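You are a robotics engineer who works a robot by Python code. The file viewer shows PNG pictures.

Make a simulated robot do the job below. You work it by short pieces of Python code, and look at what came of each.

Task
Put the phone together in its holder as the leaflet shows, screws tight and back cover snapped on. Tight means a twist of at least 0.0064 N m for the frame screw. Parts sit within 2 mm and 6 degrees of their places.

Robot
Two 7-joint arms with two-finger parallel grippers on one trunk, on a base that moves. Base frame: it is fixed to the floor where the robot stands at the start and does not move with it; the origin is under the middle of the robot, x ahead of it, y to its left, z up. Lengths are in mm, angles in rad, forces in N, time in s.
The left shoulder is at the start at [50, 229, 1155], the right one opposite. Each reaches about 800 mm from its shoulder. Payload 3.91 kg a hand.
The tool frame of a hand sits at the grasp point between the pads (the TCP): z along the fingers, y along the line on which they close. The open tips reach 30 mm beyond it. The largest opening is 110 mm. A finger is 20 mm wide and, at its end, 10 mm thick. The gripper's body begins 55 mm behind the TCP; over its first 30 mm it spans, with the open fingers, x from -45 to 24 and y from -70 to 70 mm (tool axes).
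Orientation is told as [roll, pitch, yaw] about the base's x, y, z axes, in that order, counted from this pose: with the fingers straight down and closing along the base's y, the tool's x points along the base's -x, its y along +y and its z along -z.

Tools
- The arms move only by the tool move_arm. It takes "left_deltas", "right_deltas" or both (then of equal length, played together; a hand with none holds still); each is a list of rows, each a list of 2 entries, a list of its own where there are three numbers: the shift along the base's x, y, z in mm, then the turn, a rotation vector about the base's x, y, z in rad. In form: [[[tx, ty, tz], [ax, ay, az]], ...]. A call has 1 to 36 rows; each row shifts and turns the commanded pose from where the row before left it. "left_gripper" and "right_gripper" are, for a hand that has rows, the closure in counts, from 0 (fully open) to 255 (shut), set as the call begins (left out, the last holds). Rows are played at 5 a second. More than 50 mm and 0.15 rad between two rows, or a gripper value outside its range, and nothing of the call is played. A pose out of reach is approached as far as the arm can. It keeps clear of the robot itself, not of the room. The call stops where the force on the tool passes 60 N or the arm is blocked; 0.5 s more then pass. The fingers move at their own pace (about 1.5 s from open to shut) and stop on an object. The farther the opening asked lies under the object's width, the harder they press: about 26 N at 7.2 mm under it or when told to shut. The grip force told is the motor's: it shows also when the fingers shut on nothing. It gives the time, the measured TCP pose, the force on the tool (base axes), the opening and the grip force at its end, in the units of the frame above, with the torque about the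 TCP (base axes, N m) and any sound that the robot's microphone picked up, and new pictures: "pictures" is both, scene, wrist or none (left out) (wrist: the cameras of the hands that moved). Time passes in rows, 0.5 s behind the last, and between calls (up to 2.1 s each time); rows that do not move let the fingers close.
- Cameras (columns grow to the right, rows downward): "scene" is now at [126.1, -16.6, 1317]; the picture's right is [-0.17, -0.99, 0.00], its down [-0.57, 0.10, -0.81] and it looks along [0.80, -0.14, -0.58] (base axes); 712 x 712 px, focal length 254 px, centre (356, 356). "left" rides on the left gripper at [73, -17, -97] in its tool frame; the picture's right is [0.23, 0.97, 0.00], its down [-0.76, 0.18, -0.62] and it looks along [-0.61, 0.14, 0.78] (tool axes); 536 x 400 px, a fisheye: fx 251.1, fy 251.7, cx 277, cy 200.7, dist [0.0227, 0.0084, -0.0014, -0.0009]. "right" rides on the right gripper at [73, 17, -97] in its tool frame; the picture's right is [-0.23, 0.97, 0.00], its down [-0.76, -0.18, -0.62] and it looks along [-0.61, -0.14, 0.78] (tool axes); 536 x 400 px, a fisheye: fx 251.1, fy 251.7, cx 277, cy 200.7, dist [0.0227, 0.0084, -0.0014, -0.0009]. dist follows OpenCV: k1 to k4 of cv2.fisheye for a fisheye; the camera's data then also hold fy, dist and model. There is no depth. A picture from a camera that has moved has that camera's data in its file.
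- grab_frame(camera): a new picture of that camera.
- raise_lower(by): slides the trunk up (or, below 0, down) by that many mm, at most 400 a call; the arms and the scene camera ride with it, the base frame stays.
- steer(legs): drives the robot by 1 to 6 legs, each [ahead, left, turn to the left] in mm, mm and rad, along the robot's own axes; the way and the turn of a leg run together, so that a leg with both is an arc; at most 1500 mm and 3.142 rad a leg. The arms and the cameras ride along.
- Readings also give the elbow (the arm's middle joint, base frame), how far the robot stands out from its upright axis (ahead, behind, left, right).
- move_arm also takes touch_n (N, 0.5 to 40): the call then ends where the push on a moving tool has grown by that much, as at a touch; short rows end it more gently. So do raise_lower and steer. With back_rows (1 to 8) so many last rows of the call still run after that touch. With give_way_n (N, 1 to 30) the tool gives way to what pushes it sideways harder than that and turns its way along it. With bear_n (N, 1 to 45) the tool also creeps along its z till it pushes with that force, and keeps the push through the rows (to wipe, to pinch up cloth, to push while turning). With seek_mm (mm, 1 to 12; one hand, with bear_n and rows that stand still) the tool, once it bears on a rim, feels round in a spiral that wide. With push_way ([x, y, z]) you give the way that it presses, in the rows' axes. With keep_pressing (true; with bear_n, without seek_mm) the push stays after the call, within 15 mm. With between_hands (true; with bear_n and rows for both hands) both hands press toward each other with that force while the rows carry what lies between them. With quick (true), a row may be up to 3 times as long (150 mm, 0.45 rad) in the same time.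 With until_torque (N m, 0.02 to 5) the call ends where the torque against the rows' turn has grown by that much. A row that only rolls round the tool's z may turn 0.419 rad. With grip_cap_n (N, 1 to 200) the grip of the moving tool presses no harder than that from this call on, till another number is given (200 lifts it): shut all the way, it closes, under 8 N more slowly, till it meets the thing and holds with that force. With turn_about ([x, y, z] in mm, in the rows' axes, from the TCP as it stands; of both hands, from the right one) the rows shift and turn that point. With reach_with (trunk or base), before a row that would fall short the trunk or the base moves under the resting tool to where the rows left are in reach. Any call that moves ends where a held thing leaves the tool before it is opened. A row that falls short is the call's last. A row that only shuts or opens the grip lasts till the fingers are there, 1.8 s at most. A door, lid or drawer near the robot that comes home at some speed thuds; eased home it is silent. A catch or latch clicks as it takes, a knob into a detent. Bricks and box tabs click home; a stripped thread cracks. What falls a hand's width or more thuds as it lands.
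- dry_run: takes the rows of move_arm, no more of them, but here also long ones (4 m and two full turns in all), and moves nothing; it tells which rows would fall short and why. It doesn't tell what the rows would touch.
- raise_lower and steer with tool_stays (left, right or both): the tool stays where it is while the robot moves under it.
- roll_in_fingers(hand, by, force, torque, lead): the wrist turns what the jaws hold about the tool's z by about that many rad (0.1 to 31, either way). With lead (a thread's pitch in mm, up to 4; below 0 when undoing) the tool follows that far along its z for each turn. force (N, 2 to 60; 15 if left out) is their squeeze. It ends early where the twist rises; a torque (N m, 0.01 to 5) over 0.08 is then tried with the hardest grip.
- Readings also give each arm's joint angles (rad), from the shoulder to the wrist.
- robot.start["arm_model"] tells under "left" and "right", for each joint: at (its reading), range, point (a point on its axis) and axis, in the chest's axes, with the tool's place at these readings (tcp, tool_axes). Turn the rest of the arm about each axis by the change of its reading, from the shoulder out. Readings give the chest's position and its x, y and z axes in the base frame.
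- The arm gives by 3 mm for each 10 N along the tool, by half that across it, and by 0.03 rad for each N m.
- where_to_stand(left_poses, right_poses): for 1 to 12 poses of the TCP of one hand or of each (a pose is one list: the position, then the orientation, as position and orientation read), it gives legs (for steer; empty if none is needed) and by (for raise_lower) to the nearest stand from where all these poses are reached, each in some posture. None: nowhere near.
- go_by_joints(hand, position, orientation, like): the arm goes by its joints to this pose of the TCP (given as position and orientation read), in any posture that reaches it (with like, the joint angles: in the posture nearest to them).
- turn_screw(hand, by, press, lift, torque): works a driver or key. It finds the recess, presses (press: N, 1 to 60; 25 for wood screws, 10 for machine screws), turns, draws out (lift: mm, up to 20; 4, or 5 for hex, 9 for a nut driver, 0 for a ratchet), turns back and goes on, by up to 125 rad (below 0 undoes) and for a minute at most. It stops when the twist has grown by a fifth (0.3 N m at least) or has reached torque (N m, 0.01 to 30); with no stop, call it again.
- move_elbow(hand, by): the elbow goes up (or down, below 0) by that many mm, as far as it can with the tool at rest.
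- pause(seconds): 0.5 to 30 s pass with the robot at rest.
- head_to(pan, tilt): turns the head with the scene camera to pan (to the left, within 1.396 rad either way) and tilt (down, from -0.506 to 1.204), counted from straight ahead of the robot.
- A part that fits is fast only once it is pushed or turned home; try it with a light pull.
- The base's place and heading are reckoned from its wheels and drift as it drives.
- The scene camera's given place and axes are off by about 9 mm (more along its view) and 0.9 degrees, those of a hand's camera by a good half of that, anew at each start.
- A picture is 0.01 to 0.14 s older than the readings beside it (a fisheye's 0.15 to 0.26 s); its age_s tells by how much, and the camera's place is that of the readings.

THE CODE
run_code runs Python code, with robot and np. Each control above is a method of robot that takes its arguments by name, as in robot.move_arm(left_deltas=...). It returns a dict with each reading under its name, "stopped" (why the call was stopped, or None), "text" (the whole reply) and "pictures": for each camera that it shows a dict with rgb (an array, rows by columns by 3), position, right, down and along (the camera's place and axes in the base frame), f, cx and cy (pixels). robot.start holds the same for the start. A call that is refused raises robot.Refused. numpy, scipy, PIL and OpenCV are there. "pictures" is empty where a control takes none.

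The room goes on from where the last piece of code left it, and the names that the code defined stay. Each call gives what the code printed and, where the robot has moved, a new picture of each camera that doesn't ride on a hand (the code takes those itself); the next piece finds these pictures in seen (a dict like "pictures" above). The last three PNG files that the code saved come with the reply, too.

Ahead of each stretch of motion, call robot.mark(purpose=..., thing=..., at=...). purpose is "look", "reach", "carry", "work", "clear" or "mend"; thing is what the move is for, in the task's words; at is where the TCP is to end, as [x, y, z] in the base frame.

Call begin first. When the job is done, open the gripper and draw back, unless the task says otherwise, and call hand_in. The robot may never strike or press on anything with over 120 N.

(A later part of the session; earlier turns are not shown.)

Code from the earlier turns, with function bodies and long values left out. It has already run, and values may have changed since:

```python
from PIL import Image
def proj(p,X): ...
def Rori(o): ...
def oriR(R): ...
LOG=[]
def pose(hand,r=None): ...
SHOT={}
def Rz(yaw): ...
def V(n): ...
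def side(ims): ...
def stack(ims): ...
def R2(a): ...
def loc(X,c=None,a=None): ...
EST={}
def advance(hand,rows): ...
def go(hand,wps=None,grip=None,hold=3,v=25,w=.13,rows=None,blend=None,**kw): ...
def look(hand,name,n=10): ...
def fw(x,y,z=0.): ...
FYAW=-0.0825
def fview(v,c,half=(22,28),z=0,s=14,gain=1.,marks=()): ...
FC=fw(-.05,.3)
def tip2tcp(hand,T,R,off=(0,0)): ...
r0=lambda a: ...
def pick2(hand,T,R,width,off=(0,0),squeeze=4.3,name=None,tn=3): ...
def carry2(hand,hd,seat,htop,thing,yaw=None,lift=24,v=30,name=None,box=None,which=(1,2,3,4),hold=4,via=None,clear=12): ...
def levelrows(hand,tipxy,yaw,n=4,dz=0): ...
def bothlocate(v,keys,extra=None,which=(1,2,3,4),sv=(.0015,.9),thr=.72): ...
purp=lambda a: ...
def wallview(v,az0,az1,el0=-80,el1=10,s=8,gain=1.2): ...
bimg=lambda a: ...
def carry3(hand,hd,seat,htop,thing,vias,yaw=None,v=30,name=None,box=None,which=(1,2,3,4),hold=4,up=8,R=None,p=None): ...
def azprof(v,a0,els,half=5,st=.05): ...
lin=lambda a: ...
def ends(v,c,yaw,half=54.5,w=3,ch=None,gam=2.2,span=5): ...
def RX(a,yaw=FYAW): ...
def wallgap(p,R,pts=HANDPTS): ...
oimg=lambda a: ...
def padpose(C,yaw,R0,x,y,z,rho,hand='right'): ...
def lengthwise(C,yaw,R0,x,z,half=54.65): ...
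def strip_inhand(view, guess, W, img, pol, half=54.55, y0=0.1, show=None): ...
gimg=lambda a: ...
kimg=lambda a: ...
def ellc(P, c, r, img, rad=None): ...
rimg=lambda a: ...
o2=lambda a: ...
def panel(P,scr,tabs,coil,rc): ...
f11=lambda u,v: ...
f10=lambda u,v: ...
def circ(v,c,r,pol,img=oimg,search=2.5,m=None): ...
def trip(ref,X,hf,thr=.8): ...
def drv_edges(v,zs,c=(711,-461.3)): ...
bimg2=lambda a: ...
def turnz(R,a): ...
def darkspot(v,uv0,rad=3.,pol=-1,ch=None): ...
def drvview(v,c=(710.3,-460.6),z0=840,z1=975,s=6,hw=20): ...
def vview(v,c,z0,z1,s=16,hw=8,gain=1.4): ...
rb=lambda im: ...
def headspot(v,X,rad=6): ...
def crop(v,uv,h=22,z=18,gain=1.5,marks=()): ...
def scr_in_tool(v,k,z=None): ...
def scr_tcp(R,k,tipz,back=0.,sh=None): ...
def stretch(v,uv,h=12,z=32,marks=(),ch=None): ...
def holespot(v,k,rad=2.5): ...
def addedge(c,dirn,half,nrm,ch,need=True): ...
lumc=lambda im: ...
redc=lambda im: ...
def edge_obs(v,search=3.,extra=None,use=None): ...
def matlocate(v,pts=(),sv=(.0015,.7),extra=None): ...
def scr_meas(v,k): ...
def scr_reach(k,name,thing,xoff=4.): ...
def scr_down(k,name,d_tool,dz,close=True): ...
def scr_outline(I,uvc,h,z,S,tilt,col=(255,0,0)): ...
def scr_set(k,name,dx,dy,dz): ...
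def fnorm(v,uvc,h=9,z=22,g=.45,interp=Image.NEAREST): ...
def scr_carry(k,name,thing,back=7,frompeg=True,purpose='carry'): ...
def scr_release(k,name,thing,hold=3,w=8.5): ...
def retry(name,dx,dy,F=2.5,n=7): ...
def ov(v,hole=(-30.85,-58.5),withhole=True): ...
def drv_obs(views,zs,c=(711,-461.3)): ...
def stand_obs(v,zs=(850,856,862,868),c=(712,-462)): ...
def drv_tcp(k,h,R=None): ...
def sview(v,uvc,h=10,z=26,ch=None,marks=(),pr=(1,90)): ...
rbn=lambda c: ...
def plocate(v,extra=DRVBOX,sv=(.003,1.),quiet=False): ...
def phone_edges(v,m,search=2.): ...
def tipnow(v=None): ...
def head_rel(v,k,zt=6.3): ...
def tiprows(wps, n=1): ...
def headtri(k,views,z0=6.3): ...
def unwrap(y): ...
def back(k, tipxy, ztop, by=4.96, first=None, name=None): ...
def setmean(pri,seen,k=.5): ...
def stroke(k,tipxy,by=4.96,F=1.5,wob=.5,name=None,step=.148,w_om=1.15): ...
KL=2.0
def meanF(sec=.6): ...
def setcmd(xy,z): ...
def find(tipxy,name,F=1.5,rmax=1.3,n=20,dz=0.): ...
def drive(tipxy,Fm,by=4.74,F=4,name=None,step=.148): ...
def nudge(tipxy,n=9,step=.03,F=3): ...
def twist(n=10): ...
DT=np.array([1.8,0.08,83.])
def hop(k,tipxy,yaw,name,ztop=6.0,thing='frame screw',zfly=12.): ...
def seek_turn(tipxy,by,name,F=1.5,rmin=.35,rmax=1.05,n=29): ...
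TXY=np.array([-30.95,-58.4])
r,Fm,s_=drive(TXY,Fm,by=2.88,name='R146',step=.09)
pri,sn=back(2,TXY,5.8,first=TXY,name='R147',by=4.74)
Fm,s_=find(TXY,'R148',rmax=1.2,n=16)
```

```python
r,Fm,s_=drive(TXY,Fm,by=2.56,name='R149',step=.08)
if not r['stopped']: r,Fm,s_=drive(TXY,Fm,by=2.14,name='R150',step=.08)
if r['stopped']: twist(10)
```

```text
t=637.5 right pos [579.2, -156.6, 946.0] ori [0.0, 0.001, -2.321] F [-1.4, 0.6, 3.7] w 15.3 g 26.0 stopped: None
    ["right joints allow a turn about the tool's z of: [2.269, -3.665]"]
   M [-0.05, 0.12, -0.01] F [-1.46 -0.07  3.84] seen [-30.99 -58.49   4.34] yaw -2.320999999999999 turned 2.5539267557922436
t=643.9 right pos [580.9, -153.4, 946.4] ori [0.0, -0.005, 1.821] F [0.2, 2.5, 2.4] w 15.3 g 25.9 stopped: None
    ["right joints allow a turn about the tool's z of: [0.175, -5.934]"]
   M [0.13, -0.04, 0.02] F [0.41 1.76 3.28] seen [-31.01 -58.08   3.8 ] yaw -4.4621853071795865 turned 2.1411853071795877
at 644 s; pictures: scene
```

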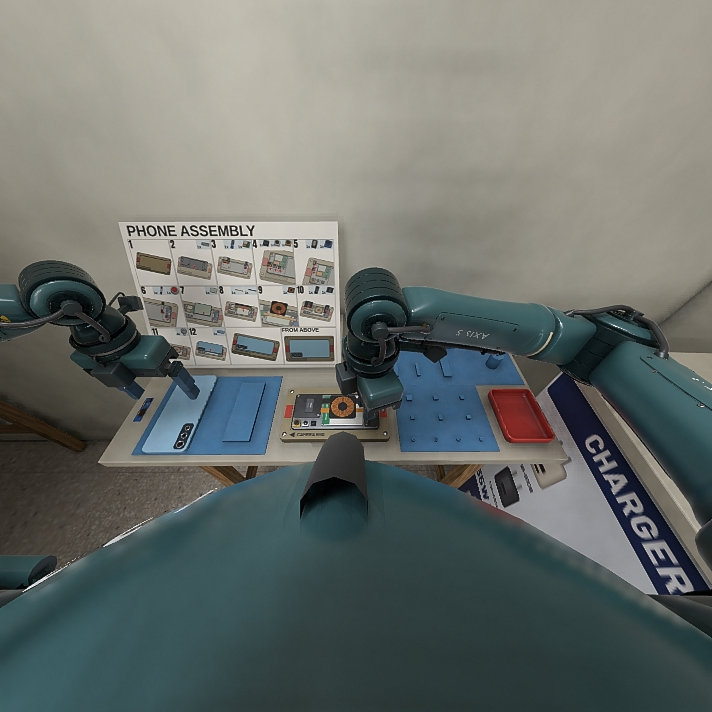

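```python
def again(k,TXY,Fm,s_,n1,n2,ztop=5.6):
    setcmd(TXY-Fm[:2]/KL,s_[2]+.4-.3*Fm[2])
    pri,sn=back(k,TXY,ztop,first=TXY,name=n1,by=4.74); setmean(pri,sn,.6)
    return find(TXY,n2,rmax=1.2,n=16)
Fm,s_=again(2,TXY,Fm,s_,'R151','R152')
```

```text
t=647.8 right pos [583.4, -153.8, 946.6] ori [0.006, 0.001, 0.273] F [0.0, -0.1, -1.0] w 15.3 g 26.1 stopped: None
    ["right joints allow a turn about the tool's z of: [4.887, -1.047]"]
    est [ 582.93 -153.7   948.05] [  0.     0.   277.81] M [0.01, 0.01, -0.01]
   prior [-30.95 -58.4    6.3 ] seen [-30.72 -58.09   5.28]
t=653.0 right pos [583.3, -152.9, 946.4] ori [0.006, 0.001, 0.273] F [-0.7, 0.1, 0.5] w 15.3 g 25.7 stopped: None
    ["right joints allow a turn about the tool's z of: [4.887, -1.047]"]
   F [-0.28  0.12  1.75] seen [-30.57 -58.2    4.21] yaw 0.2749601395794814
at 653 s; pictures: scene
```

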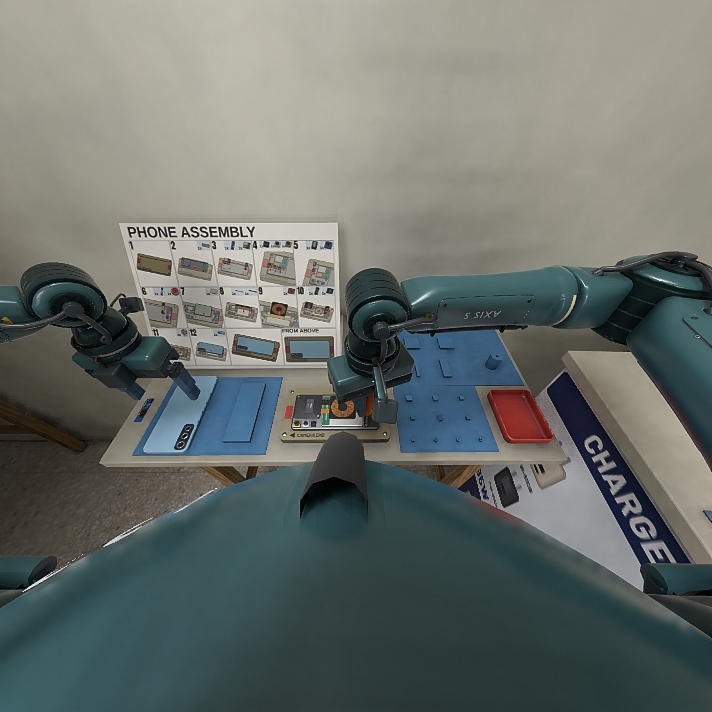

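```python
import inspect
r,Fm,s_=drive(TXY,Fm,by=2.56,name='R153',step=.08)
print(r['stopped'])
```

```text
t=660.5 right pos [579.0, -155.7, 945.2] ori [0.001, 0.002, -2.285] F [-1.0, -1.7, 4.0] w 15.3 g 25.8 stopped: None
    ["right joints allow a turn about the tool's z of: [2.269, -3.665]"]
   M [-0.1, 0.13, 0.02] F [-0.77 -1.48  3.5 ] seen [-30.96 -58.46   4.17] yaw -2.2849999999999993 turned 2.5599601395794807
None
at 661 s; pictures: scene
```

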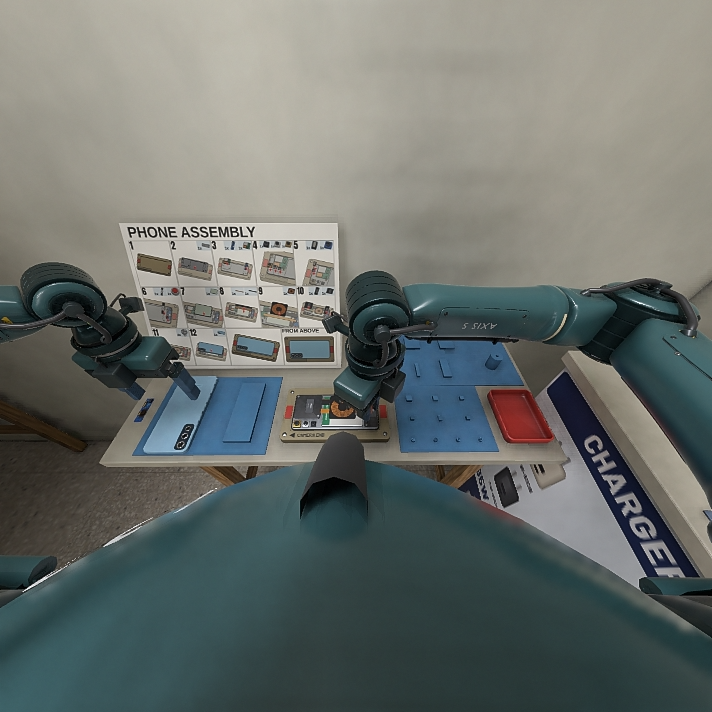

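```python
r,Fm,s_=drive(TXY,Fm,by=2.14,name='R154',step=.08)
print(r['stopped'])
```

```text
t=667.0 right pos [580.5, -152.8, 945.4] ori [0.003, -0.003, 1.86] F [0.1, 0.4, 6.0] w 15.3 g 26.1 stopped: None
    ["right joints allow a turn about the tool's z of: [0.175, -5.76]"]
   M [0.0, -0.02, 0.01] F [0.76 1.32 3.15] seen [-31.19 -58.2    3.7 ] yaw -4.423185307179587 turned 2.1381853071795875
None
at 667 s; pictures: scene
```

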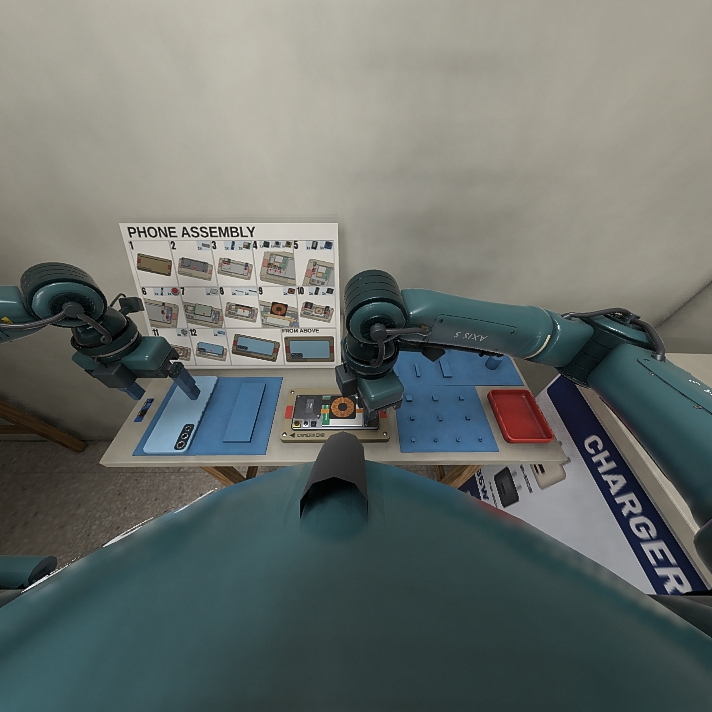

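```python
for nm in ['R152','R153','R154']:
    v=V(nm); print(nm, v.keys())
    break
```

```text
R152 dict_keys(['position', 'right', 'down', 'along', 'f', 'cx', 'cy', 'fy', 'dist', 'model', 'age_s', 'rgb', 'cam', 'read', 'tcp', 'R', 'given', 'tcp_read', 'R_read'])
at 667 s; pictures: none, as the robot has not moved
```

```python
ims=[]
for nm in ['R152','R153','R154']:
    v=V(nm); t,Rt=v['tcp'],v['R']; uv=proj(v,t+Rt@DT); print(nm,uv,tipnow(nm))
    ims.append(crop(nm,np.ravel(uv),h=16,z=16,gain=1.6))
side(ims).save('a.png')
# history of right z readings and yaw in the screw phase
for e in LOG[-75:]:
    if 'right_position' in e:
        l=loc(np.array(e['right_position'])+Rori(e['right_orientation'])@DT,FC,FYAW)
        print(round(e.get('time',0),1),np.round(l,1),round(unwrap(e['right_orientation'][2]),2),e.get('right_mean force',e.get('right_force')),e['stopped'])
```

```text
R152 [277.39 124.73] [-30.57 -58.2    4.21]
R153 [277.55 124.51] [-30.96 -58.46   4.17]
R154 [277.35 124.61] [-31.19 -58.2    3.7 ]
0 [ 29.3  68.7 -42.8] -1.65 [-0.28, 0.34, -0.12] None
0 [ 30.9  76.3 -50. ] -1.65 [0.5, -0.4, 0.9] stopped in row 15 (right hand): the force on the tool changed by as much as was asked; the commanded pose now lies on the row's line, as far along as the tool got
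0 [ 29.8  77.8 -45.1] -1.65 [0.25, -0.07, 0.06] None
0 [ -54.4 -190.4  -56.2] -1.65 [0.04, -0.06, 0.12] None
0 [ -53.1 -190.6  -60.3] -1.65 [0.01, 0.14, -0.02] None
0 [ -53.9 -190.1  -60.6] -1.65 [0.0, 0.03, -0.14] None
0 [ -53.8 -190.   -60.6] -1.65 [0.16, 0.08, 0.01] None
0 [-13.6  21.2 -43.3] -1.65 [0.03, -0.03, 0.36] None
0 [-11.6  29.8 -47.3] -1.65 [-0.8, -0.4, 0.0] stopped in row 11 (right hand): the force on the tool changed by as much as was asked; the commanded pose now lies on the row's line, as far along as the tool got
0 [  34.5 -138.3  -59.4] -1.65 [0.02, 0.05, -0.18] None
0 [-13.9  22.5 -42.5] -1.65 [0.03, 0.22, -0.08] None
0 [-13.   28.9 -47.8] -1.65 [0.06, -0.02, 0.12] None
0 [-13.9  30.5 -43.3] -1.65 [0.04, 0.06, -0.16] None
0 [ -52.7 -232.5  -55.4] -1.65 [-0.08, -0.18, 0.13] None
0 [ -55.1 -231.5  -60.5] -1.65 [-0.15, 0.08, 0.12] None
0 [ -55.1 -231.5  -60.5] -1.65 [0.36, -0.24, -0.11] None
0 [ 29.4 -66.7 -43.1] -1.65 [0.13, -0.37, -0.19] None
0 [ 31.1 -60.7 -48.4] -1.65 [0.47, -0.1, -0.04] None
0 [ 31.1 -61.1 -50. ] -1.65 [0.8, -1.0, 0.9] stopped in row 5 (right hand): the force on the tool changed by as much as was asked; the commanded pose now lies on the row's line, as far along as the tool got
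0 [ 31.2 -61.4 -44.9] -1.65 [-0.16, -0.26, 0.18] None
0 [ -53.9 -272.8  -54.1] -1.65 [-0.29, -0.2, 0.32] None
0 [ -55.1 -273.2  -60.9] -1.65 [0.39, -0.04, 0.01] None
0 [ -55.1 -273.2  -60.9] -1.65 [-0.01, -0.15, -0.01] None
0 [-32.1 -68.6 -42.8] -1.65 [0.07, 0.18, -0.06] None
0 [-30.  -59.8 -47.6] -1.65 [-0.4, 0.2, 0.2] stopped in row 9 (right hand): the force on the tool changed by as much as was asked; the commanded pose now lies on the row's line, as far along as the tool got
0 [-31.6 -60.6 -48.2] -1.65 [0.2, 0.4, 0.4] stopped in row 9 (right hand): the force on the tool changed by as much as was asked; the commanded pose now lies on the row's line, as far along as the tool got
0 [-31.  -60.4 -48.2] -1.65 [1.6, -0.3, -0.2] stopped in row 6 (right hand): the force on the tool changed by as much as was asked; the commanded pose now lies on the row's line, as far along as the tool got
0 [-31.9 -61.1 -47. ] -1.65 [1.1, -0.1, -0.4] stopped in row 6 (right hand): the force on the tool changed by as much as was asked; the commanded pose now lies on the row's line, as far along as the tool got
0 [-30.  -60.1 -49.2] -1.65 [0.1, -0.2, 0.0] stopped in row 11 (right hand): the force on the tool changed by as much as was asked; the commanded pose now lies on the row's line, as far along as the tool got
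0 [-30.5 -60.8 -44.2] -1.65 [-0.52, 0.38, 0.03] None
0 [ 125.2 -354.7   60.7] -2.52 [-0.19, -0.1, 0.23] None
0 [ 123.6 -355.2  -15.8] -2.52 [0.6, 0.4, -0.6] None
0 [ 123.4 -355.3  -15.9] -2.52 [0.06, -0.05, 0.29] None
0 [ 29.5 -57.6  11.9] -1.66 [-0.09, -0.25, -0.28] None
0 [ 31.7 -60.5   5.1] -1.8 [-0.19, -0.19, 3.6] the bit has found no recess
0 [ 30.5 -58.7   7.9] -1.62 [0.02, -0.19, -0.54] None
0 [ 31.  -56.6   4.6] -1.62 [0.4, 0.4, -0.2] stopped in row 10 (right hand): the force on the tool changed by as much as was asked; the commanded pose now lies on the row's line, as far along as the tool got
0 [ 31.7 -58.7   4.9] -3.38 [-0.17, 0.7, 3.64] None
0 [ 31.  -58.5   4.9] -4.58 [1.75, 0.27, 3.18] None
0 [ 31.  -58.4   4.9] -4.58 [2.47, -0.08, 1.13] None
0 [ 30.9 -58.4   4.9] -4.58 [2.6, 0.08, 0.49] None
0 [ 30.7 -58.6   5.9] 0.39 [-0.27, -0.23, -0.05] None
0 [ 31.2 -58.6   5.5] -4.58 [-0.6, 0.2, 2.8] None
0 [ 28.9 -57.6   3.7] -4.58 [0.43, -0.28, 1.32] None
0 [ 31.6 -58.2   5.2] 0.32 [0.24, 0.1, -0.33] None
0 [ 30.6 -59.2   3.4] -4.58 [-2.0, 1.0, 0.7] None
0 [ 30.8 -59.3   3.5] -4.58 [-1.9, 0.41, -0.08] None
0 [ 29.6 -58.7   4.5] 0.16 [-0.02, 0.26, -0.23] None
0 [ 29.5 -58.6   4.4] 0.16 [-0.7, 1.2, 0.1] stopped in row 6 (right hand): the force on the tool changed by as much as was asked; the commanded pose now lies on the row's line, as far along as the tool got
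0 [ 29.6 -58.6   4.4] 0.16 [0.31, 0.27, 0.52] None
0 [ 31.1 -58.    3.9] 0.16 [0.39, -0.73, 0.95] None
0 [ 30.7 -58.6   3. ] -4.43 [0.2, -0.5, 0.0] stopped in row 34 (right hand): the torque grew by the amount asked; the commanded pose is now the measured one
0 [ 30.7 -58.7   3. ] -4.43 [-0.18, -0.11, 0.17] None
0 [ 30.8 -58.4   3. ] -4.45 [-0.2, -0.4, 0.4] stopped in row 6 (right hand): the torque grew by the amount asked; the commanded pose is now the measured one
0 [ 30.9 -58.4   3. ] -4.45 [0.04, -0.03, -0.12] None
0 [ 30.9 -58.4   3. ] -4.45 [-0.03, -0.26, -0.15] None
0 [ 30.9 -58.4   3. ] -4.45 [-0.06, 0.21, 0.06] None
0 [ 30.9 -58.4   3. ] -4.45 [0.0, -0.53, 0.25] None
0 [ 30.9 -58.4   3. ] -4.45 [-0.28, 0.43, 0.14] None
0 [ 30.9 -58.4   3. ] -4.45 [-0.11, -0.3, 0.19] None
0 [ 30.9 -58.4   3. ] -4.45 [0.05, 0.42, 0.41] None
0 [ 30.9 -58.4   3. ] -4.45 [-0.04, 0.16, -0.12] None
0 [ 30.9 -58.4   3. ] -4.45 [0.16, -0.03, 0.36] None
0 [ 30.9 -58.4   3. ] -4.45 [-0.05, -0.26, 0.5] None
0 [-30.9 -58.    4.9] 1.14 [0.3, 0.07, -0.35] None
0 [-31.1 -56.6   4.8] -1.62 [-0.01, -0.39, 1.35] None
0 [-31.3 -58.3   3.5] -4.5 [0.37, 1.59, 3.24] None
0 [-30.4 -56.6   5.4] 0.23 [-0.26, 0.08, -0.35] None
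0 [-30.5 -58.3   3.8] 0.23 [-0.51, -0.14, 1.49] None
0 [-31.5 -59.6   4.3] -2.32 [-1.46, 0.05, 3.84] None
0 [-30.9 -59.    4.6] -4.46 [0.55, 1.72, 3.28] None
0 [-30.7 -58.    4.9] 0.27 [0.05, 0.06, -0.16] None
0 [-30.9 -57.1   4.7] 0.27 [-0.27, 0.14, 1.75] None
0 [-31.7 -58.7   3.5] -2.29 [-0.89, -1.41, 3.5] None
0 [-31.5 -58.7   3.6] -4.42 [0.87, 1.25, 3.15] None
at 667 s; pictures: a.png
```

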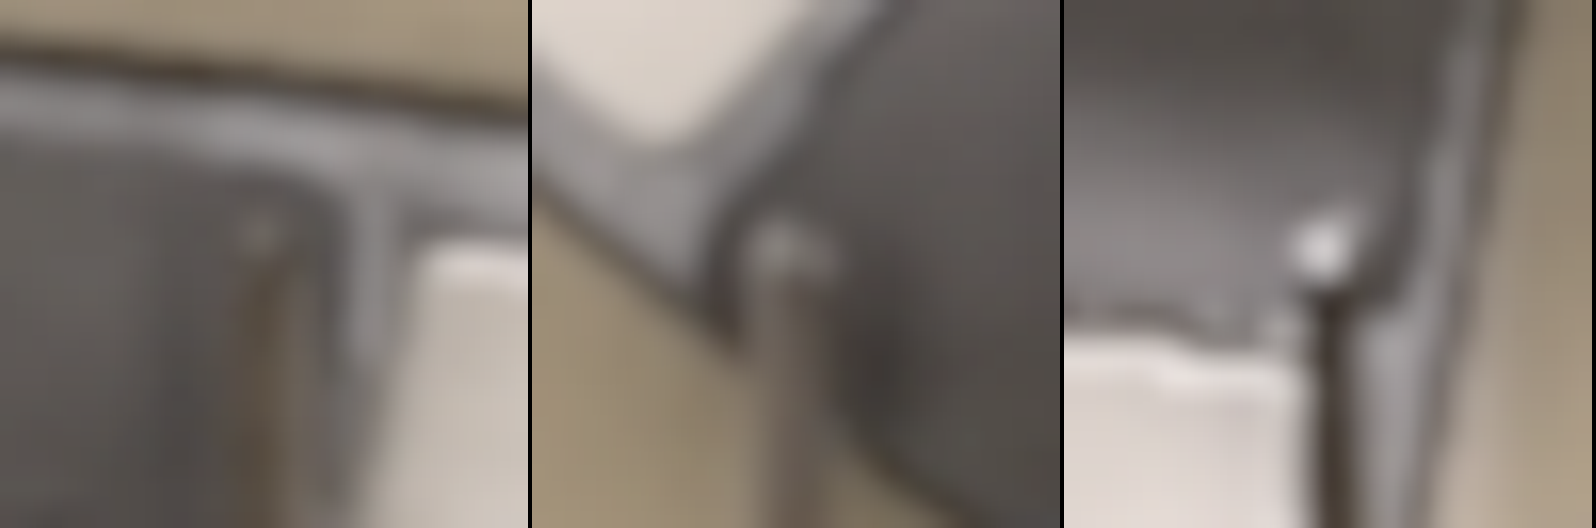

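```python
robot.mark(purpose='work',thing='frame screw',at=list(map(float,EST['right'][0])))
Fm,s_=again(2,TXY,Fm,s_,'R155','R156',ztop=5.4)
```

```text
t=671.0 right pos [583.4, -152.8, 945.3] ori [0.003, 0.001, 0.317] F [-0.3, -0.2, 0.6] w 15.3 g 26.6 stopped: None
    ["right joints allow a turn about the tool's z of: [4.887, -1.047]"]
    est [ 582.92 -153.63  947.85] [  0.     0.   316.81] M [0.02, -0.04, 0.02]
   prior [-30.95 -58.4    6.1 ] seen [-30.7  -56.89   4.98]
t=676.2 right pos [583.3, -153.7, 945.1] ori [0.003, 0.003, 0.317] F [-0.7, 0.2, 0.4] w 15.3 g 25.7 stopped: None
    ["right joints allow a turn about the tool's z of: [4.887, -1.047]"]
   F [-0.51 -0.03  1.86] seen [-30.55 -58.33   3.92] yaw 0.3183327399571132
at 676 s; pictures: scene
```

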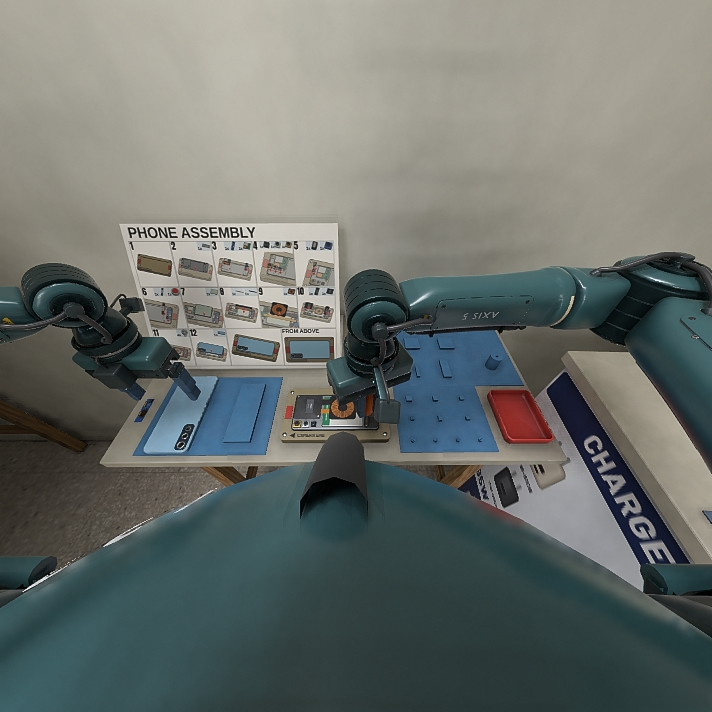

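```python
r,Fm,s_=drive(TXY,Fm,by=2.56,name='R157',step=.08)
print(r['stopped']); print([l for l in r['text'].split('\n') if 'heard' in l])
```

```text
t=683.6 right pos [580.5, -155.2, 945.2] ori [0.001, 0.004, -2.238] F [-0.9, -0.4, 2.7] w 15.3 g 26.0 stopped: None
    ["right joints allow a turn about the tool's z of: [2.269, -3.665]"]
   M [-0.01, 0.08, 0.02] F [-0.87 -0.16  3.1 ] seen [-30.91 -58.47   3.87] yaw -2.2379999999999995 turned 2.5563327399571127
None
[]
at 684 s; pictures: scene
```

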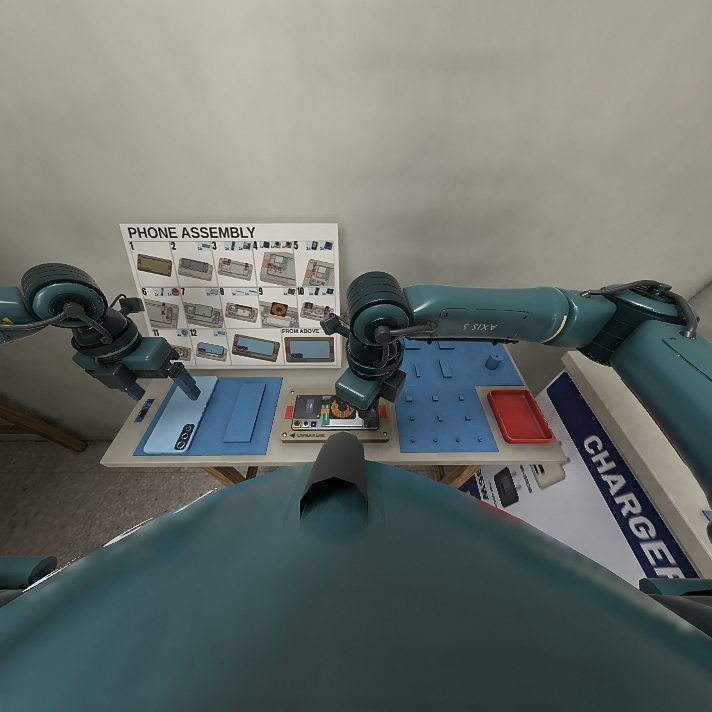

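```python
r,Fm,s_=drive(TXY,Fm,by=2.14,name='R158',step=.08)
print(r['stopped']); print([l for l in r['text'].split('\n') if 'heard' in l])
```

```text
t=690.8 right pos [580.9, -151.9, 944.3] ori [-0.001, 0.002, 1.906] F [0.4, 0.5, 3.9] w 15.3 g 25.9 stopped: None
    ["right joints allow a turn about the tool's z of: [0.175, -5.76]"]
   M [-0.01, -0.06, 0.0] F [0.09 0.22 4.19] seen [-31.07 -58.27   3.58] yaw -4.377185307179586 turned 2.139185307179586
None
[]
at 691 s; pictures: scene
```

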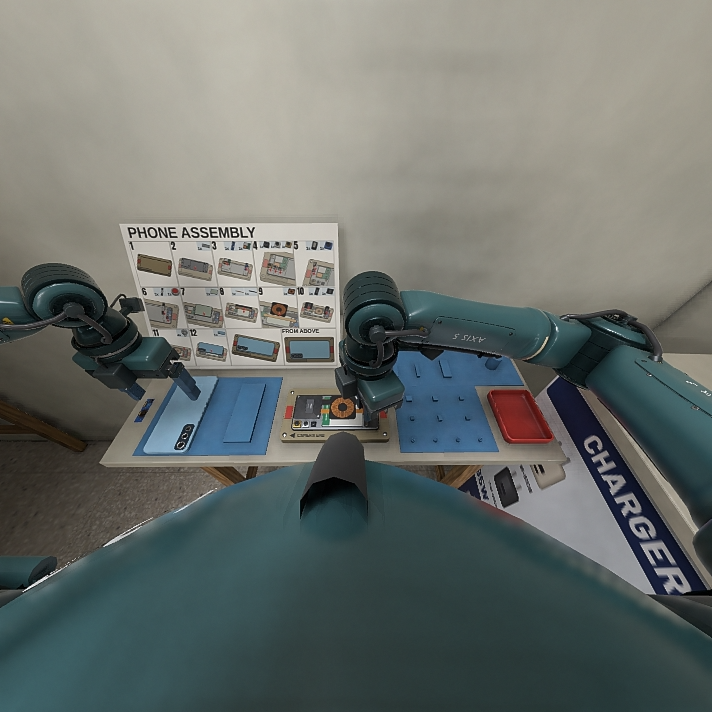

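```python
names=[n for n in SHOT if n.startswith('R1') and len(n)==4 and int(n[1:])>=132]
for n in names:
    v=V(n); print(n,np.round(tipnow(n),2),round(unwrap(oriR(v['R'])[2]),2))
Image.fromarray(V('R158')['rgb']).resize((1072,800),Image.BICUBIC).save('a.png')
```

```text
R132 [ 30.74 -57.95   3.9 ] -4.57
R133 [ 30.66 -58.     3.97] -4.57
R134 [ 30.46 -58.56   6.59] 0.38
R135 [ 30.93 -58.28   4.89] -4.57
R137 [ 29.33 -58.26   4.91] -4.57
R138 [ 31.63 -58.17   5.97] 0.33
R139 [ 31.   -58.24   4.09] -4.58
R140 [ 30.17 -58.88   5.38] 0.16
R141 [ 30.07 -58.82   5.32] 0.16
R142 [ 31.01 -58.17   4.39] 0.16
R143 [ 30.93 -58.2    4.2 ] -4.43
R144 [-29.89 -57.53   6.41] 1.15
R145 [-30.96 -58.55   4.93] -1.62
R146 [-31.13 -58.07   4.15] -4.5
R147 [-31.14 -57.52   6.  ] 0.24
R148 [-30.56 -58.27   4.42] 0.23
R149 [-30.99 -58.49   4.34] -2.32
R150 [-31.01 -58.08   3.8 ] -4.46
R151 [-30.72 -58.09   5.28] 0.28
R152 [-30.57 -58.2    4.21] 0.27
R153 [-30.96 -58.46   4.17] -2.28
R154 [-31.19 -58.2    3.7 ] -4.42
R155 [-30.7  -56.89   4.98] 0.32
R156 [-30.55 -58.33   3.92] 0.32
R157 [-30.91 -58.47   3.87] -2.24
R158 [-31.07 -58.27   3.58] -4.38
at 691 s; pictures: a.png
```

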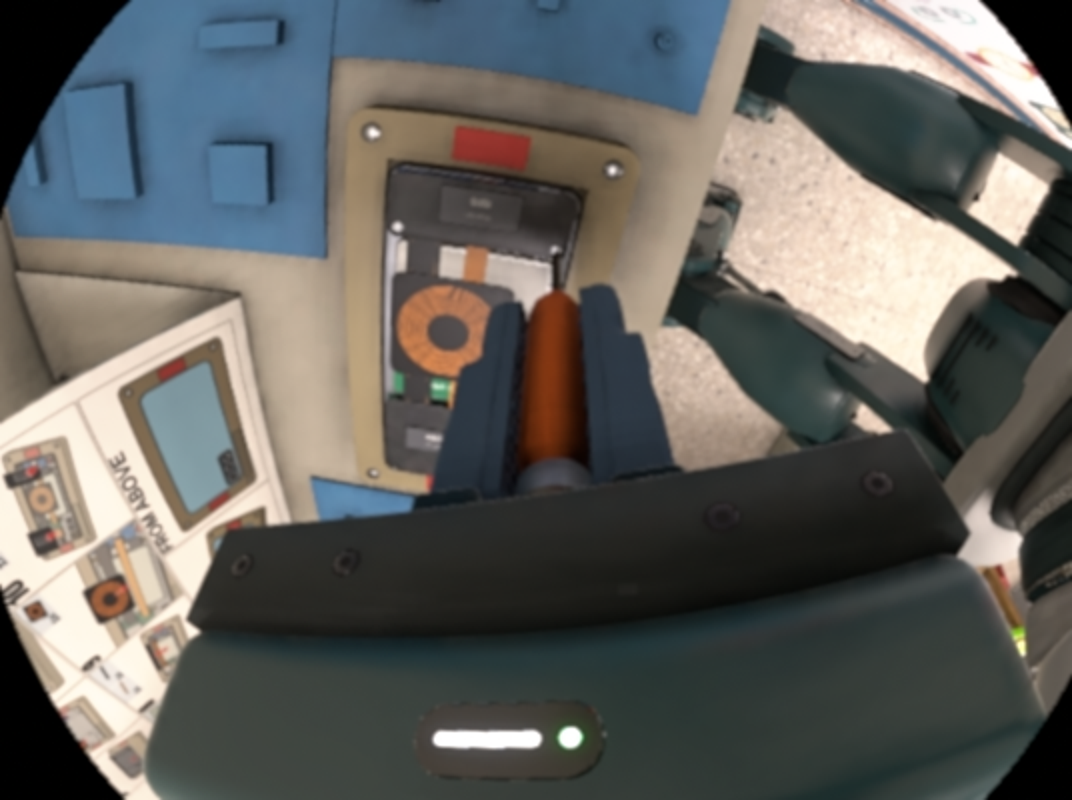

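```python
ims=[crop(n,(277,140),h=22,z=8,gain=1.8) for n in ['R132','R143','R146','R158']]
ims2=[crop(n,(277,232),h=22,z=8,gain=1.8) for n in ['R132','R143','R146','R158']]
stack([side(ims),side(ims2)]).save('a.png')
for n in ['R132','R133','R139','R143','R146','R150','R154','R158']:
    im=V(n)['rgb'].astype(float); col=im[135:250,274:281].mean(1); o=(col[:,0]-col[:,2])/(col.sum(1)+1)
    # edges of the orange handle
    th=.5*np.median(o[30:80]); i0=np.argmax(o>th); i1=len(o)-np.argmax(o[::-1]>th)-1
    e0=i0-1+(th-o[i0-1])/(o[i0]-o[i0-1]); e1=i1+(o[i1]-th)/(o[i1]-o[i1+1]); print(n,round(135+e0,2),round(135+e1,2))
```

```text
R132 145.76 228.24
R133 145.79 228.19
R139 145.84 228.21
R143 145.63 228.14
R146 145.7 228.39
R150 145.84 228.29
R154 145.87 228.27
R158 146.1 228.26
at 691 s; pictures: a.png
```

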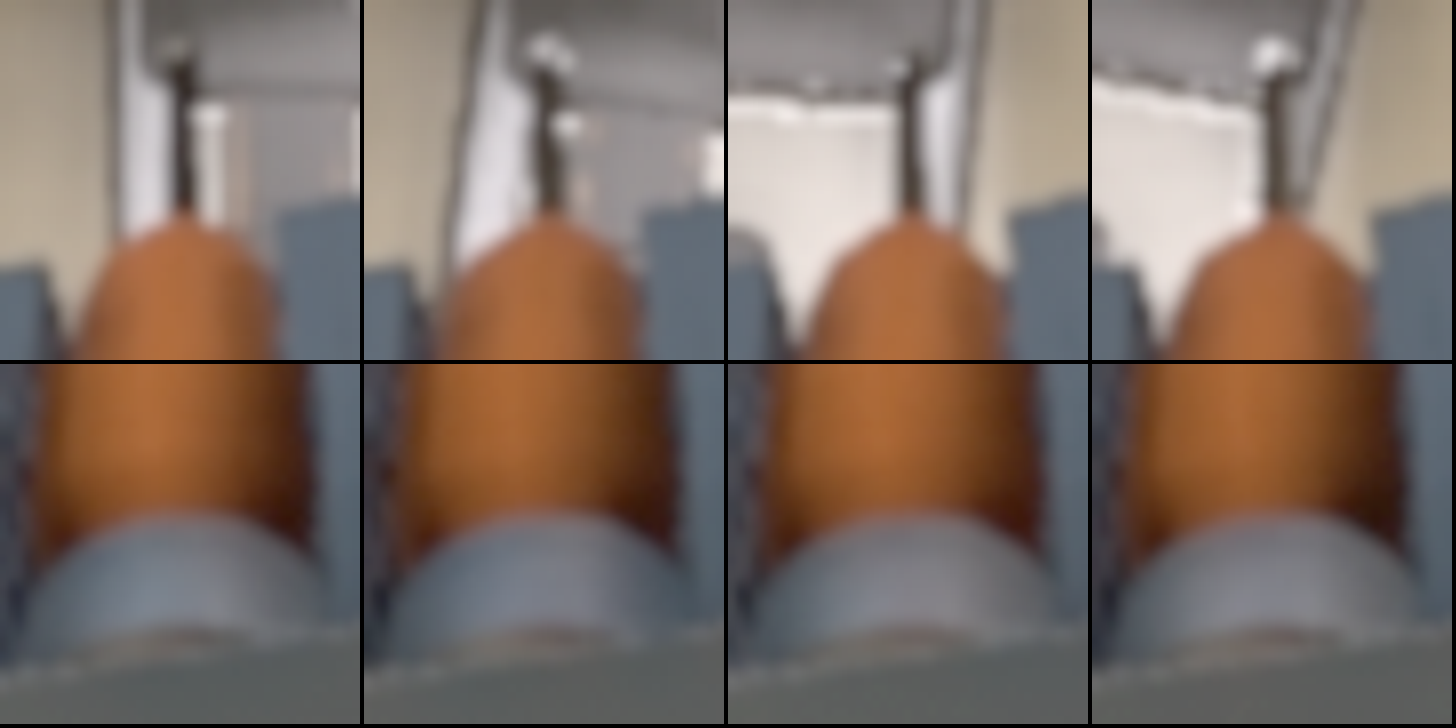

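```python
Fm,s_=again(2,TXY,Fm,s_,'R159','R160',ztop=5.3)
```

```text
t=694.7 right pos [583.0, -153.3, 947.0] ori [0.003, 0.001, 0.36] F [0.7, -0.1, -1.2] w 15.3 g 26.2 stopped: None
    ["right joints allow a turn about the tool's z of: [4.887, -1.047]"]
    est [ 582.89 -153.55  947.75] [  0.     0.   362.81] M [0.03, -0.02, 0.0]
   prior [-30.95 -58.4    6.  ] seen [-31.17 -57.66   5.83]
t=699.9 right pos [582.5, -154.7, 944.1] ori [0.003, 0.001, 0.36] F [0.4, -0.8, 1.1] w 15.3 g 25.5 stopped: None
    ["right joints allow a turn about the tool's z of: [4.887, -1.047]"]
   F [-0.55  0.42  1.83] seen [-30.64 -58.23   3.77] yaw 0.360172885869539
at 700 s; pictures: scene
```

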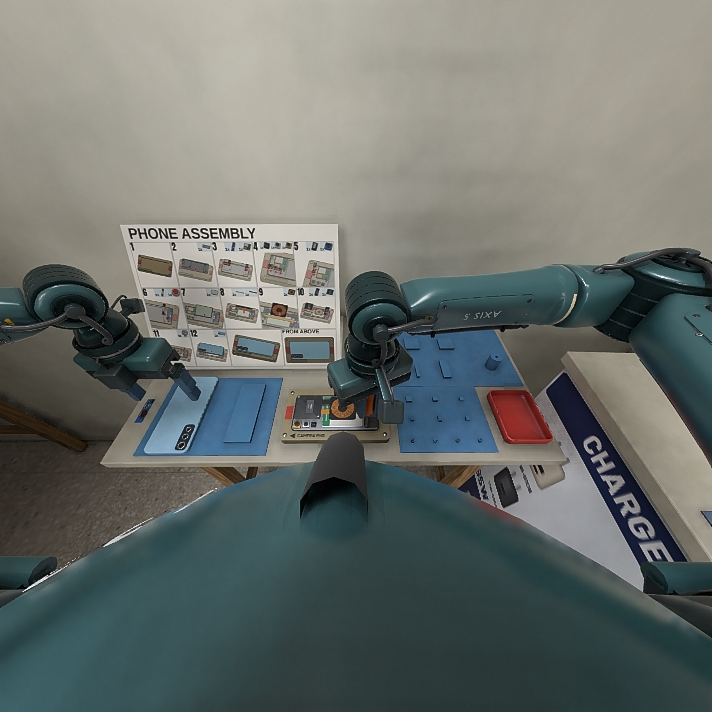

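```python
r,Fm,s_=drive(TXY,Fm,by=2.56,name='R161',step=.08)
print(r['stopped']); print([l for l in r['text'].split('\n') if 'heard' in l])
```

```text
t=701.1 right pos [582.4, -154.7, 944.1] ori [0.004, -0.002, 0.294] F [-0.7, 1.3, 0.4] w 15.3 g 25.8 stopped: stopped in row 4 (right hand): the torque grew by the amount asked; the commanded pose is now the measured one
    ["right joints allow a turn about the tool's z of: [4.887, -1.047]", 'stopped in row 4 (right hand): the torque grew by the amount asked; the commanded pose is now the measured one']
   M [0.0, 0.0, 0.03] F [-0.09 -0.27  0.31] seen [-30.64 -58.25   3.76] yaw 0.2940000000000005 turned 0.06617288586953851
stopped in row 4 (right hand): the torque grew by the amount asked; the commanded pose is now the measured one
[]
at 702 s; pictures: scene
```

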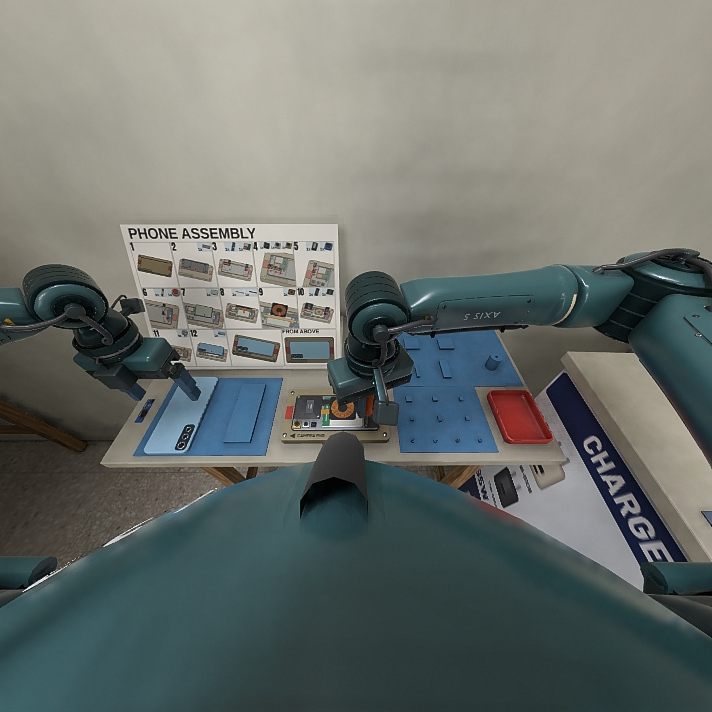

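```python
m=twist(10)
```

```text
twist 0.0122 +- 0.0063 [ 0.03  0.01  0.04  0.03  0.02  0.    0.03 -0.02  0.02 -0.04] F [-0.06  0.09  0.27]
at 707 s; pictures: scene
```

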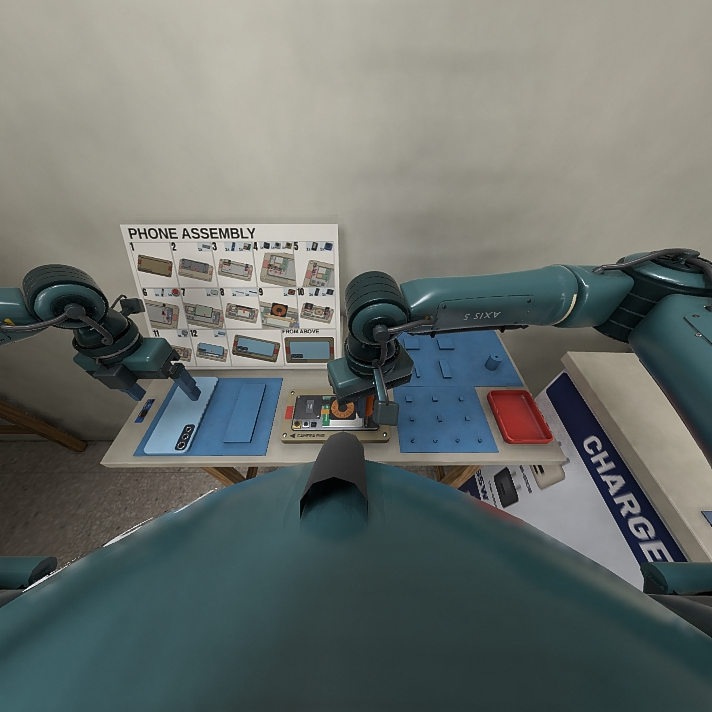

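```python
r=nudge(TXY,n=12,step=.02,F=3); print(r['stopped']); print([l for l in r['text'].split('\n') if 'heard' in l])
if r['stopped']: m=twist(8)
```

```text
t=708.5 right pos [582.4, -154.7, 944.1] ori [0.003, -0.003, 0.259] F [0.5, 0.0, 0.3] w 15.3 g 25.2 stopped: stopped in row 6 (right hand): the torque grew by the amount asked; the commanded pose is now the measured one
    ["right joints allow a turn about the tool's z of: [4.887, -1.047]", 'stopped in row 6 (right hand): the torque grew by the amount asked; the commanded pose is now the measured one']
   turned 0.035 M [-0.01, -0.04, 0.04]
stopped in row 6 (right hand): the torque grew by the amount asked; the commanded pose is now the measured one
[]
   twist 0.0476 +- 0.0071 [0.06 0.06 0.06 0.06 0.04 0.03 0.04 0.03] F [0.16 0.07 0.04]
at 713 s; pictures: scene
```

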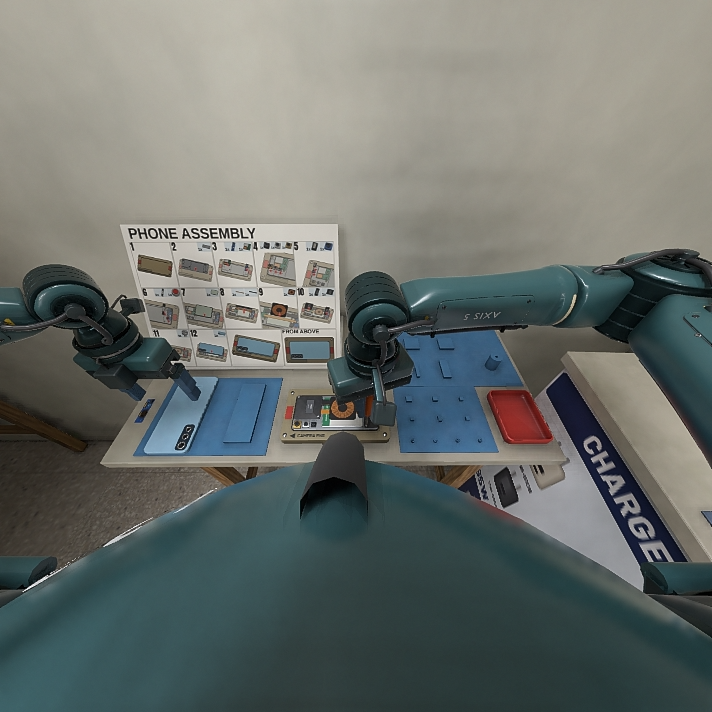

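```python
Rn=Rz(0.259); EST['right']=[fw(-30.7,-58.3,3.8)-Rn@DT,Rn]
TXY=np.array((-12.95,33.0))
def tc_(xy,z,y): return fw(xy[0],xy[1],z)-Rz(y)@DT
p,R=pose('right')
for y1 in (1.15,1.0):
    rows=[[list(map(float,tc_(TXY,7,y1)-p)),[0,0,y1-.259]]]+[[[0,0,0],[0,0,-.2]]]*30
    r=robot.dry_run(right_deltas=rows); print(y1,r['text'][:600])
```

```text
1.15 every row is in reach
1.0 every row is in reach
at 713 s; pictures: scene
```

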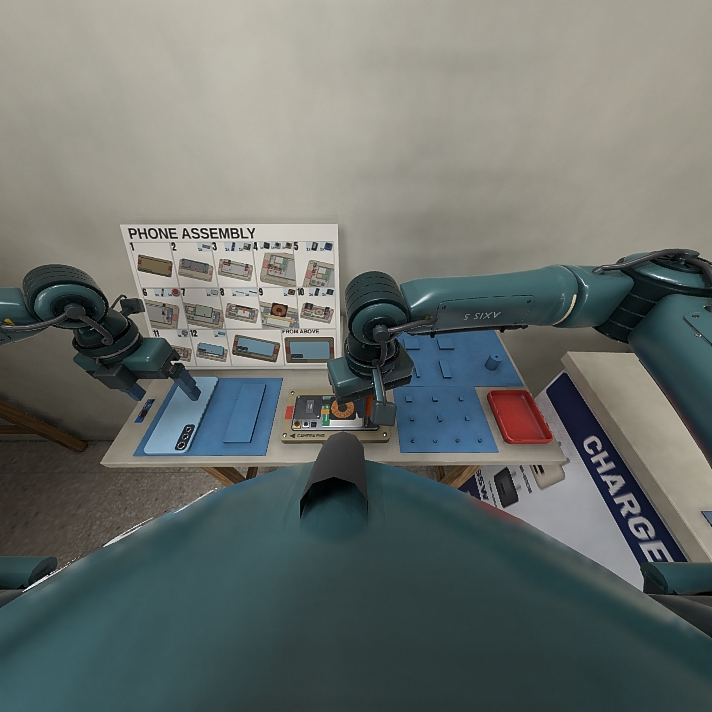

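```python
def hop(k,tipxy,yaw,name,ztop=6.0,thing='frame screw',zfly=12.):
    l=tipnow(); Rn=EST['right'][1]; y0=unwrap(oriR(Rn)[2]); robot.mark(purpose='work',thing=thing,at=list(map(float,fw(tipxy[0],tipxy[1],4.5)-Rz(yaw)@DT)))
    y1=y0+.06; wps=[(l,R2(.06)@Rn,1),(l,None,1),((l[0],l[1],l[2]+1.5),None,1),((l[0],l[1],l[2]+5),Rz(y1+.05),1)]; y1+=.05
    n=max(4,int(np.ceil(np.hypot(*(tipxy-l[:2]))/16))); dy=min(.145,(yaw-.1-y1)/n)
    for i in range(1,n+1):
        f_=i/n; f_=f_*f_*(3-2*f_); y1+=dy; wps.append(((l[0]+f_*(tipxy[0]-l[0]),l[1]+f_*(tipxy[1]-l[1]),zfly-(2 if i==n else 0)),Rz(y1),1))
    rows=tiprows(wps); rest=yaw-y1-.2
    if rest>0: m_=int(np.ceil(rest/.415)); rows+=[[[0,0,0],[0,0,rest/m_]]]*m_; y1+=rest
    E0=[EST['right'][0].copy(),EST['right'][1].copy()]; advance('right',rows)
    rows+=tiprows([((tipxy[0],tipxy[1],ztop+2.2),Rz(yaw-(yaw-y1)*.35),1),((tipxy[0],tipxy[1],ztop+1.2),Rz(yaw),1)]); EST['right']=E0; print(len(rows),'rows')
    go('right',rows=rows,hold=3,blend=0); pri=tipnow(); look('right',name,n=16); plocate(name,quiet=True,sv=(.004,3.)); print('   prior',pri,'seen',tipnow(),'ori',oriR(EST['right'][1])*1000); return pri,tipnow()
pri,sn=hop(3,TXY,1.25,'R162',ztop=6.2)
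v=V('R162'); t,Rt=v['tcp'],v['R']; uv=np.ravel(proj(v,t+Rt@DT))
crop('R162',uv,h=24,z=16,gain=1.7,marks=[uv,np.ravel(proj(v,fw(TXY[0],TXY[1],5.75)))]).save('a.png')
```

```text
12 rows
t=715.6 right pos [607.5, -63.2, 949.1] ori [0.003, 0.002, 1.25] F [-0.3, 1.0, 0.1] w 15.3 g 26.0 stopped: None
    ["right joints allow a turn about the tool's z of: [5.934, -0.175]"]
    est [607.29 -62.83 949.15] [   0.    0. 1250.] M [0.0, -0.01, 0.01]
   prior [-12.95  33.     7.4 ] seen [-12.78  32.7    7.28] ori [  -4.26    2.   1251.17]
at 716 s; pictures: scene, a.png
```

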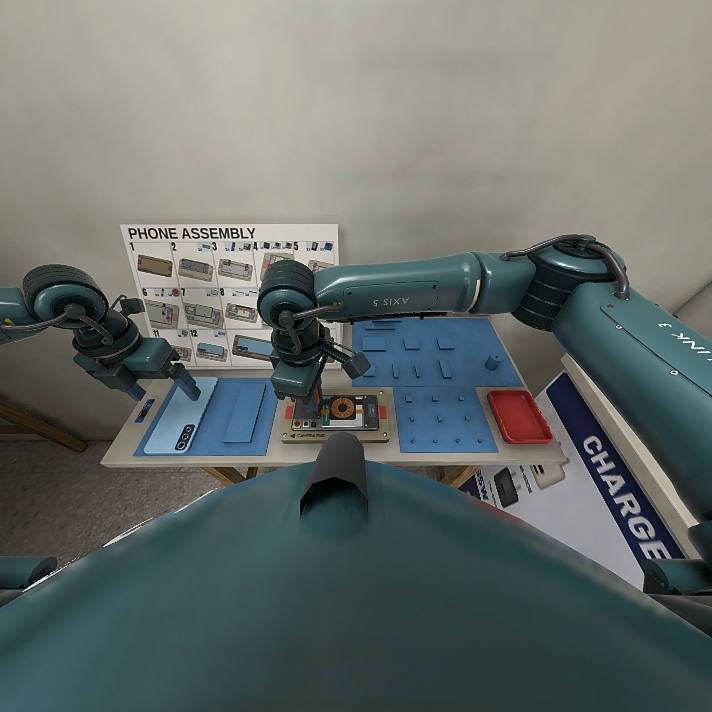

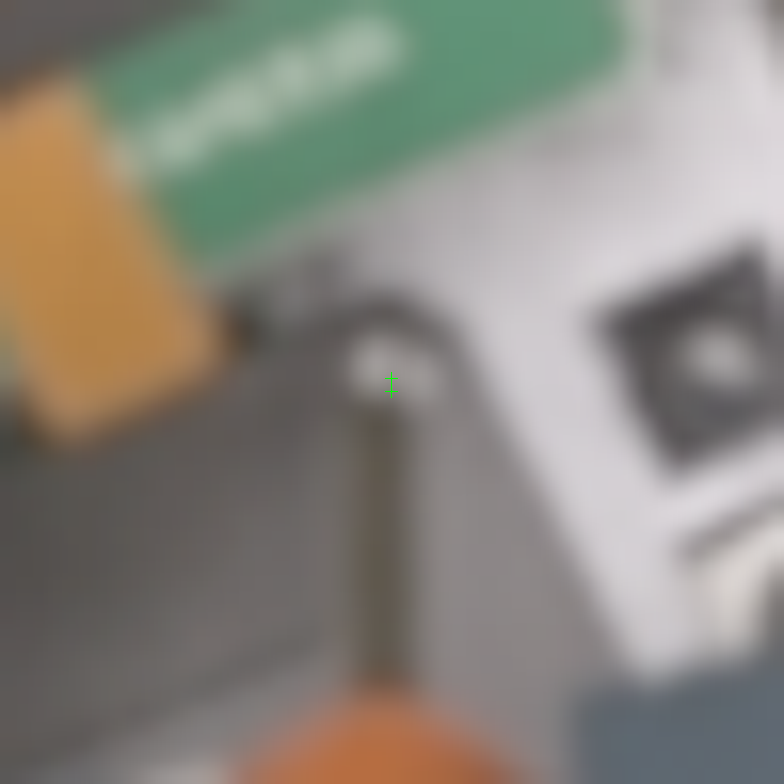

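```python
setmean(pri,sn,.7)
r,Fm,s_=seek_turn(TXY,2.87,'R163'); print(r['stopped'])
```

```text
t=723.0 right pos [606.5, -66.0, 946.1] ori [0.003, 0.0, -1.617] F [0.8, 1.0, 0.6] w 15.3 g 26.4 stopped: None
    ["right joints allow a turn about the tool's z of: [2.967, -2.967]"]
   M [0.07, -0.06, 0.0] F [-0.09  1.1   1.21] seen [-12.83  32.8    4.54] yaw -1.6188343336209003
None
at 723 s; pictures: scene
```

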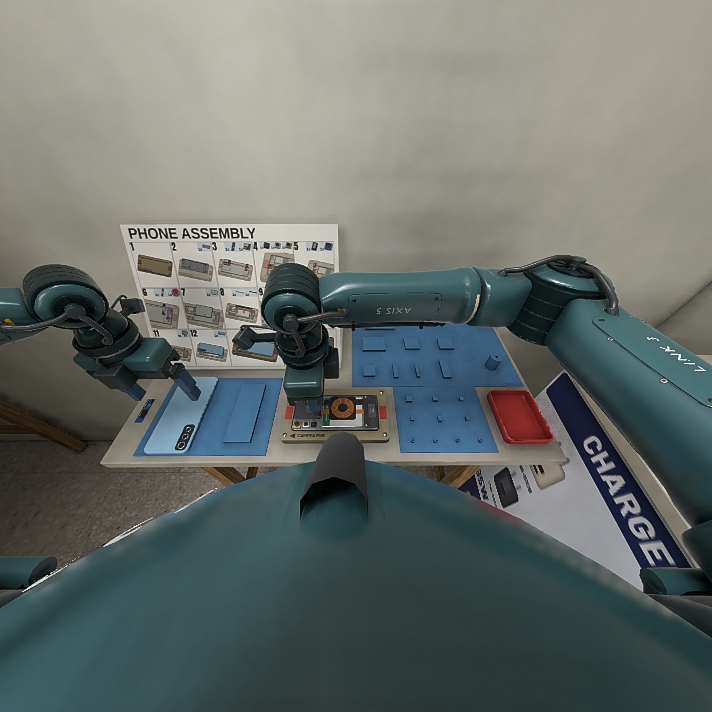

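```python
r,Fm,s_=drive(TXY,Fm,by=2.88,name='R164',step=.09); print(r['stopped'])
```

```text
t=730.4 right pos [607.1, -63.8, 945.7] ori [0.001, -0.004, 1.782] F [0.1, 0.3, 3.6] w 15.3 g 25.1 stopped: None
    ["right joints allow a turn about the tool's z of: [0.175, -5.934]"]
   M [0.02, 0.01, 0.0] F [-0.42  0.07  4.13] seen [-13.14  32.9    5.06] yaw -4.501185307179586 turned 2.882350973558686
None
at 730 s; pictures: scene
```

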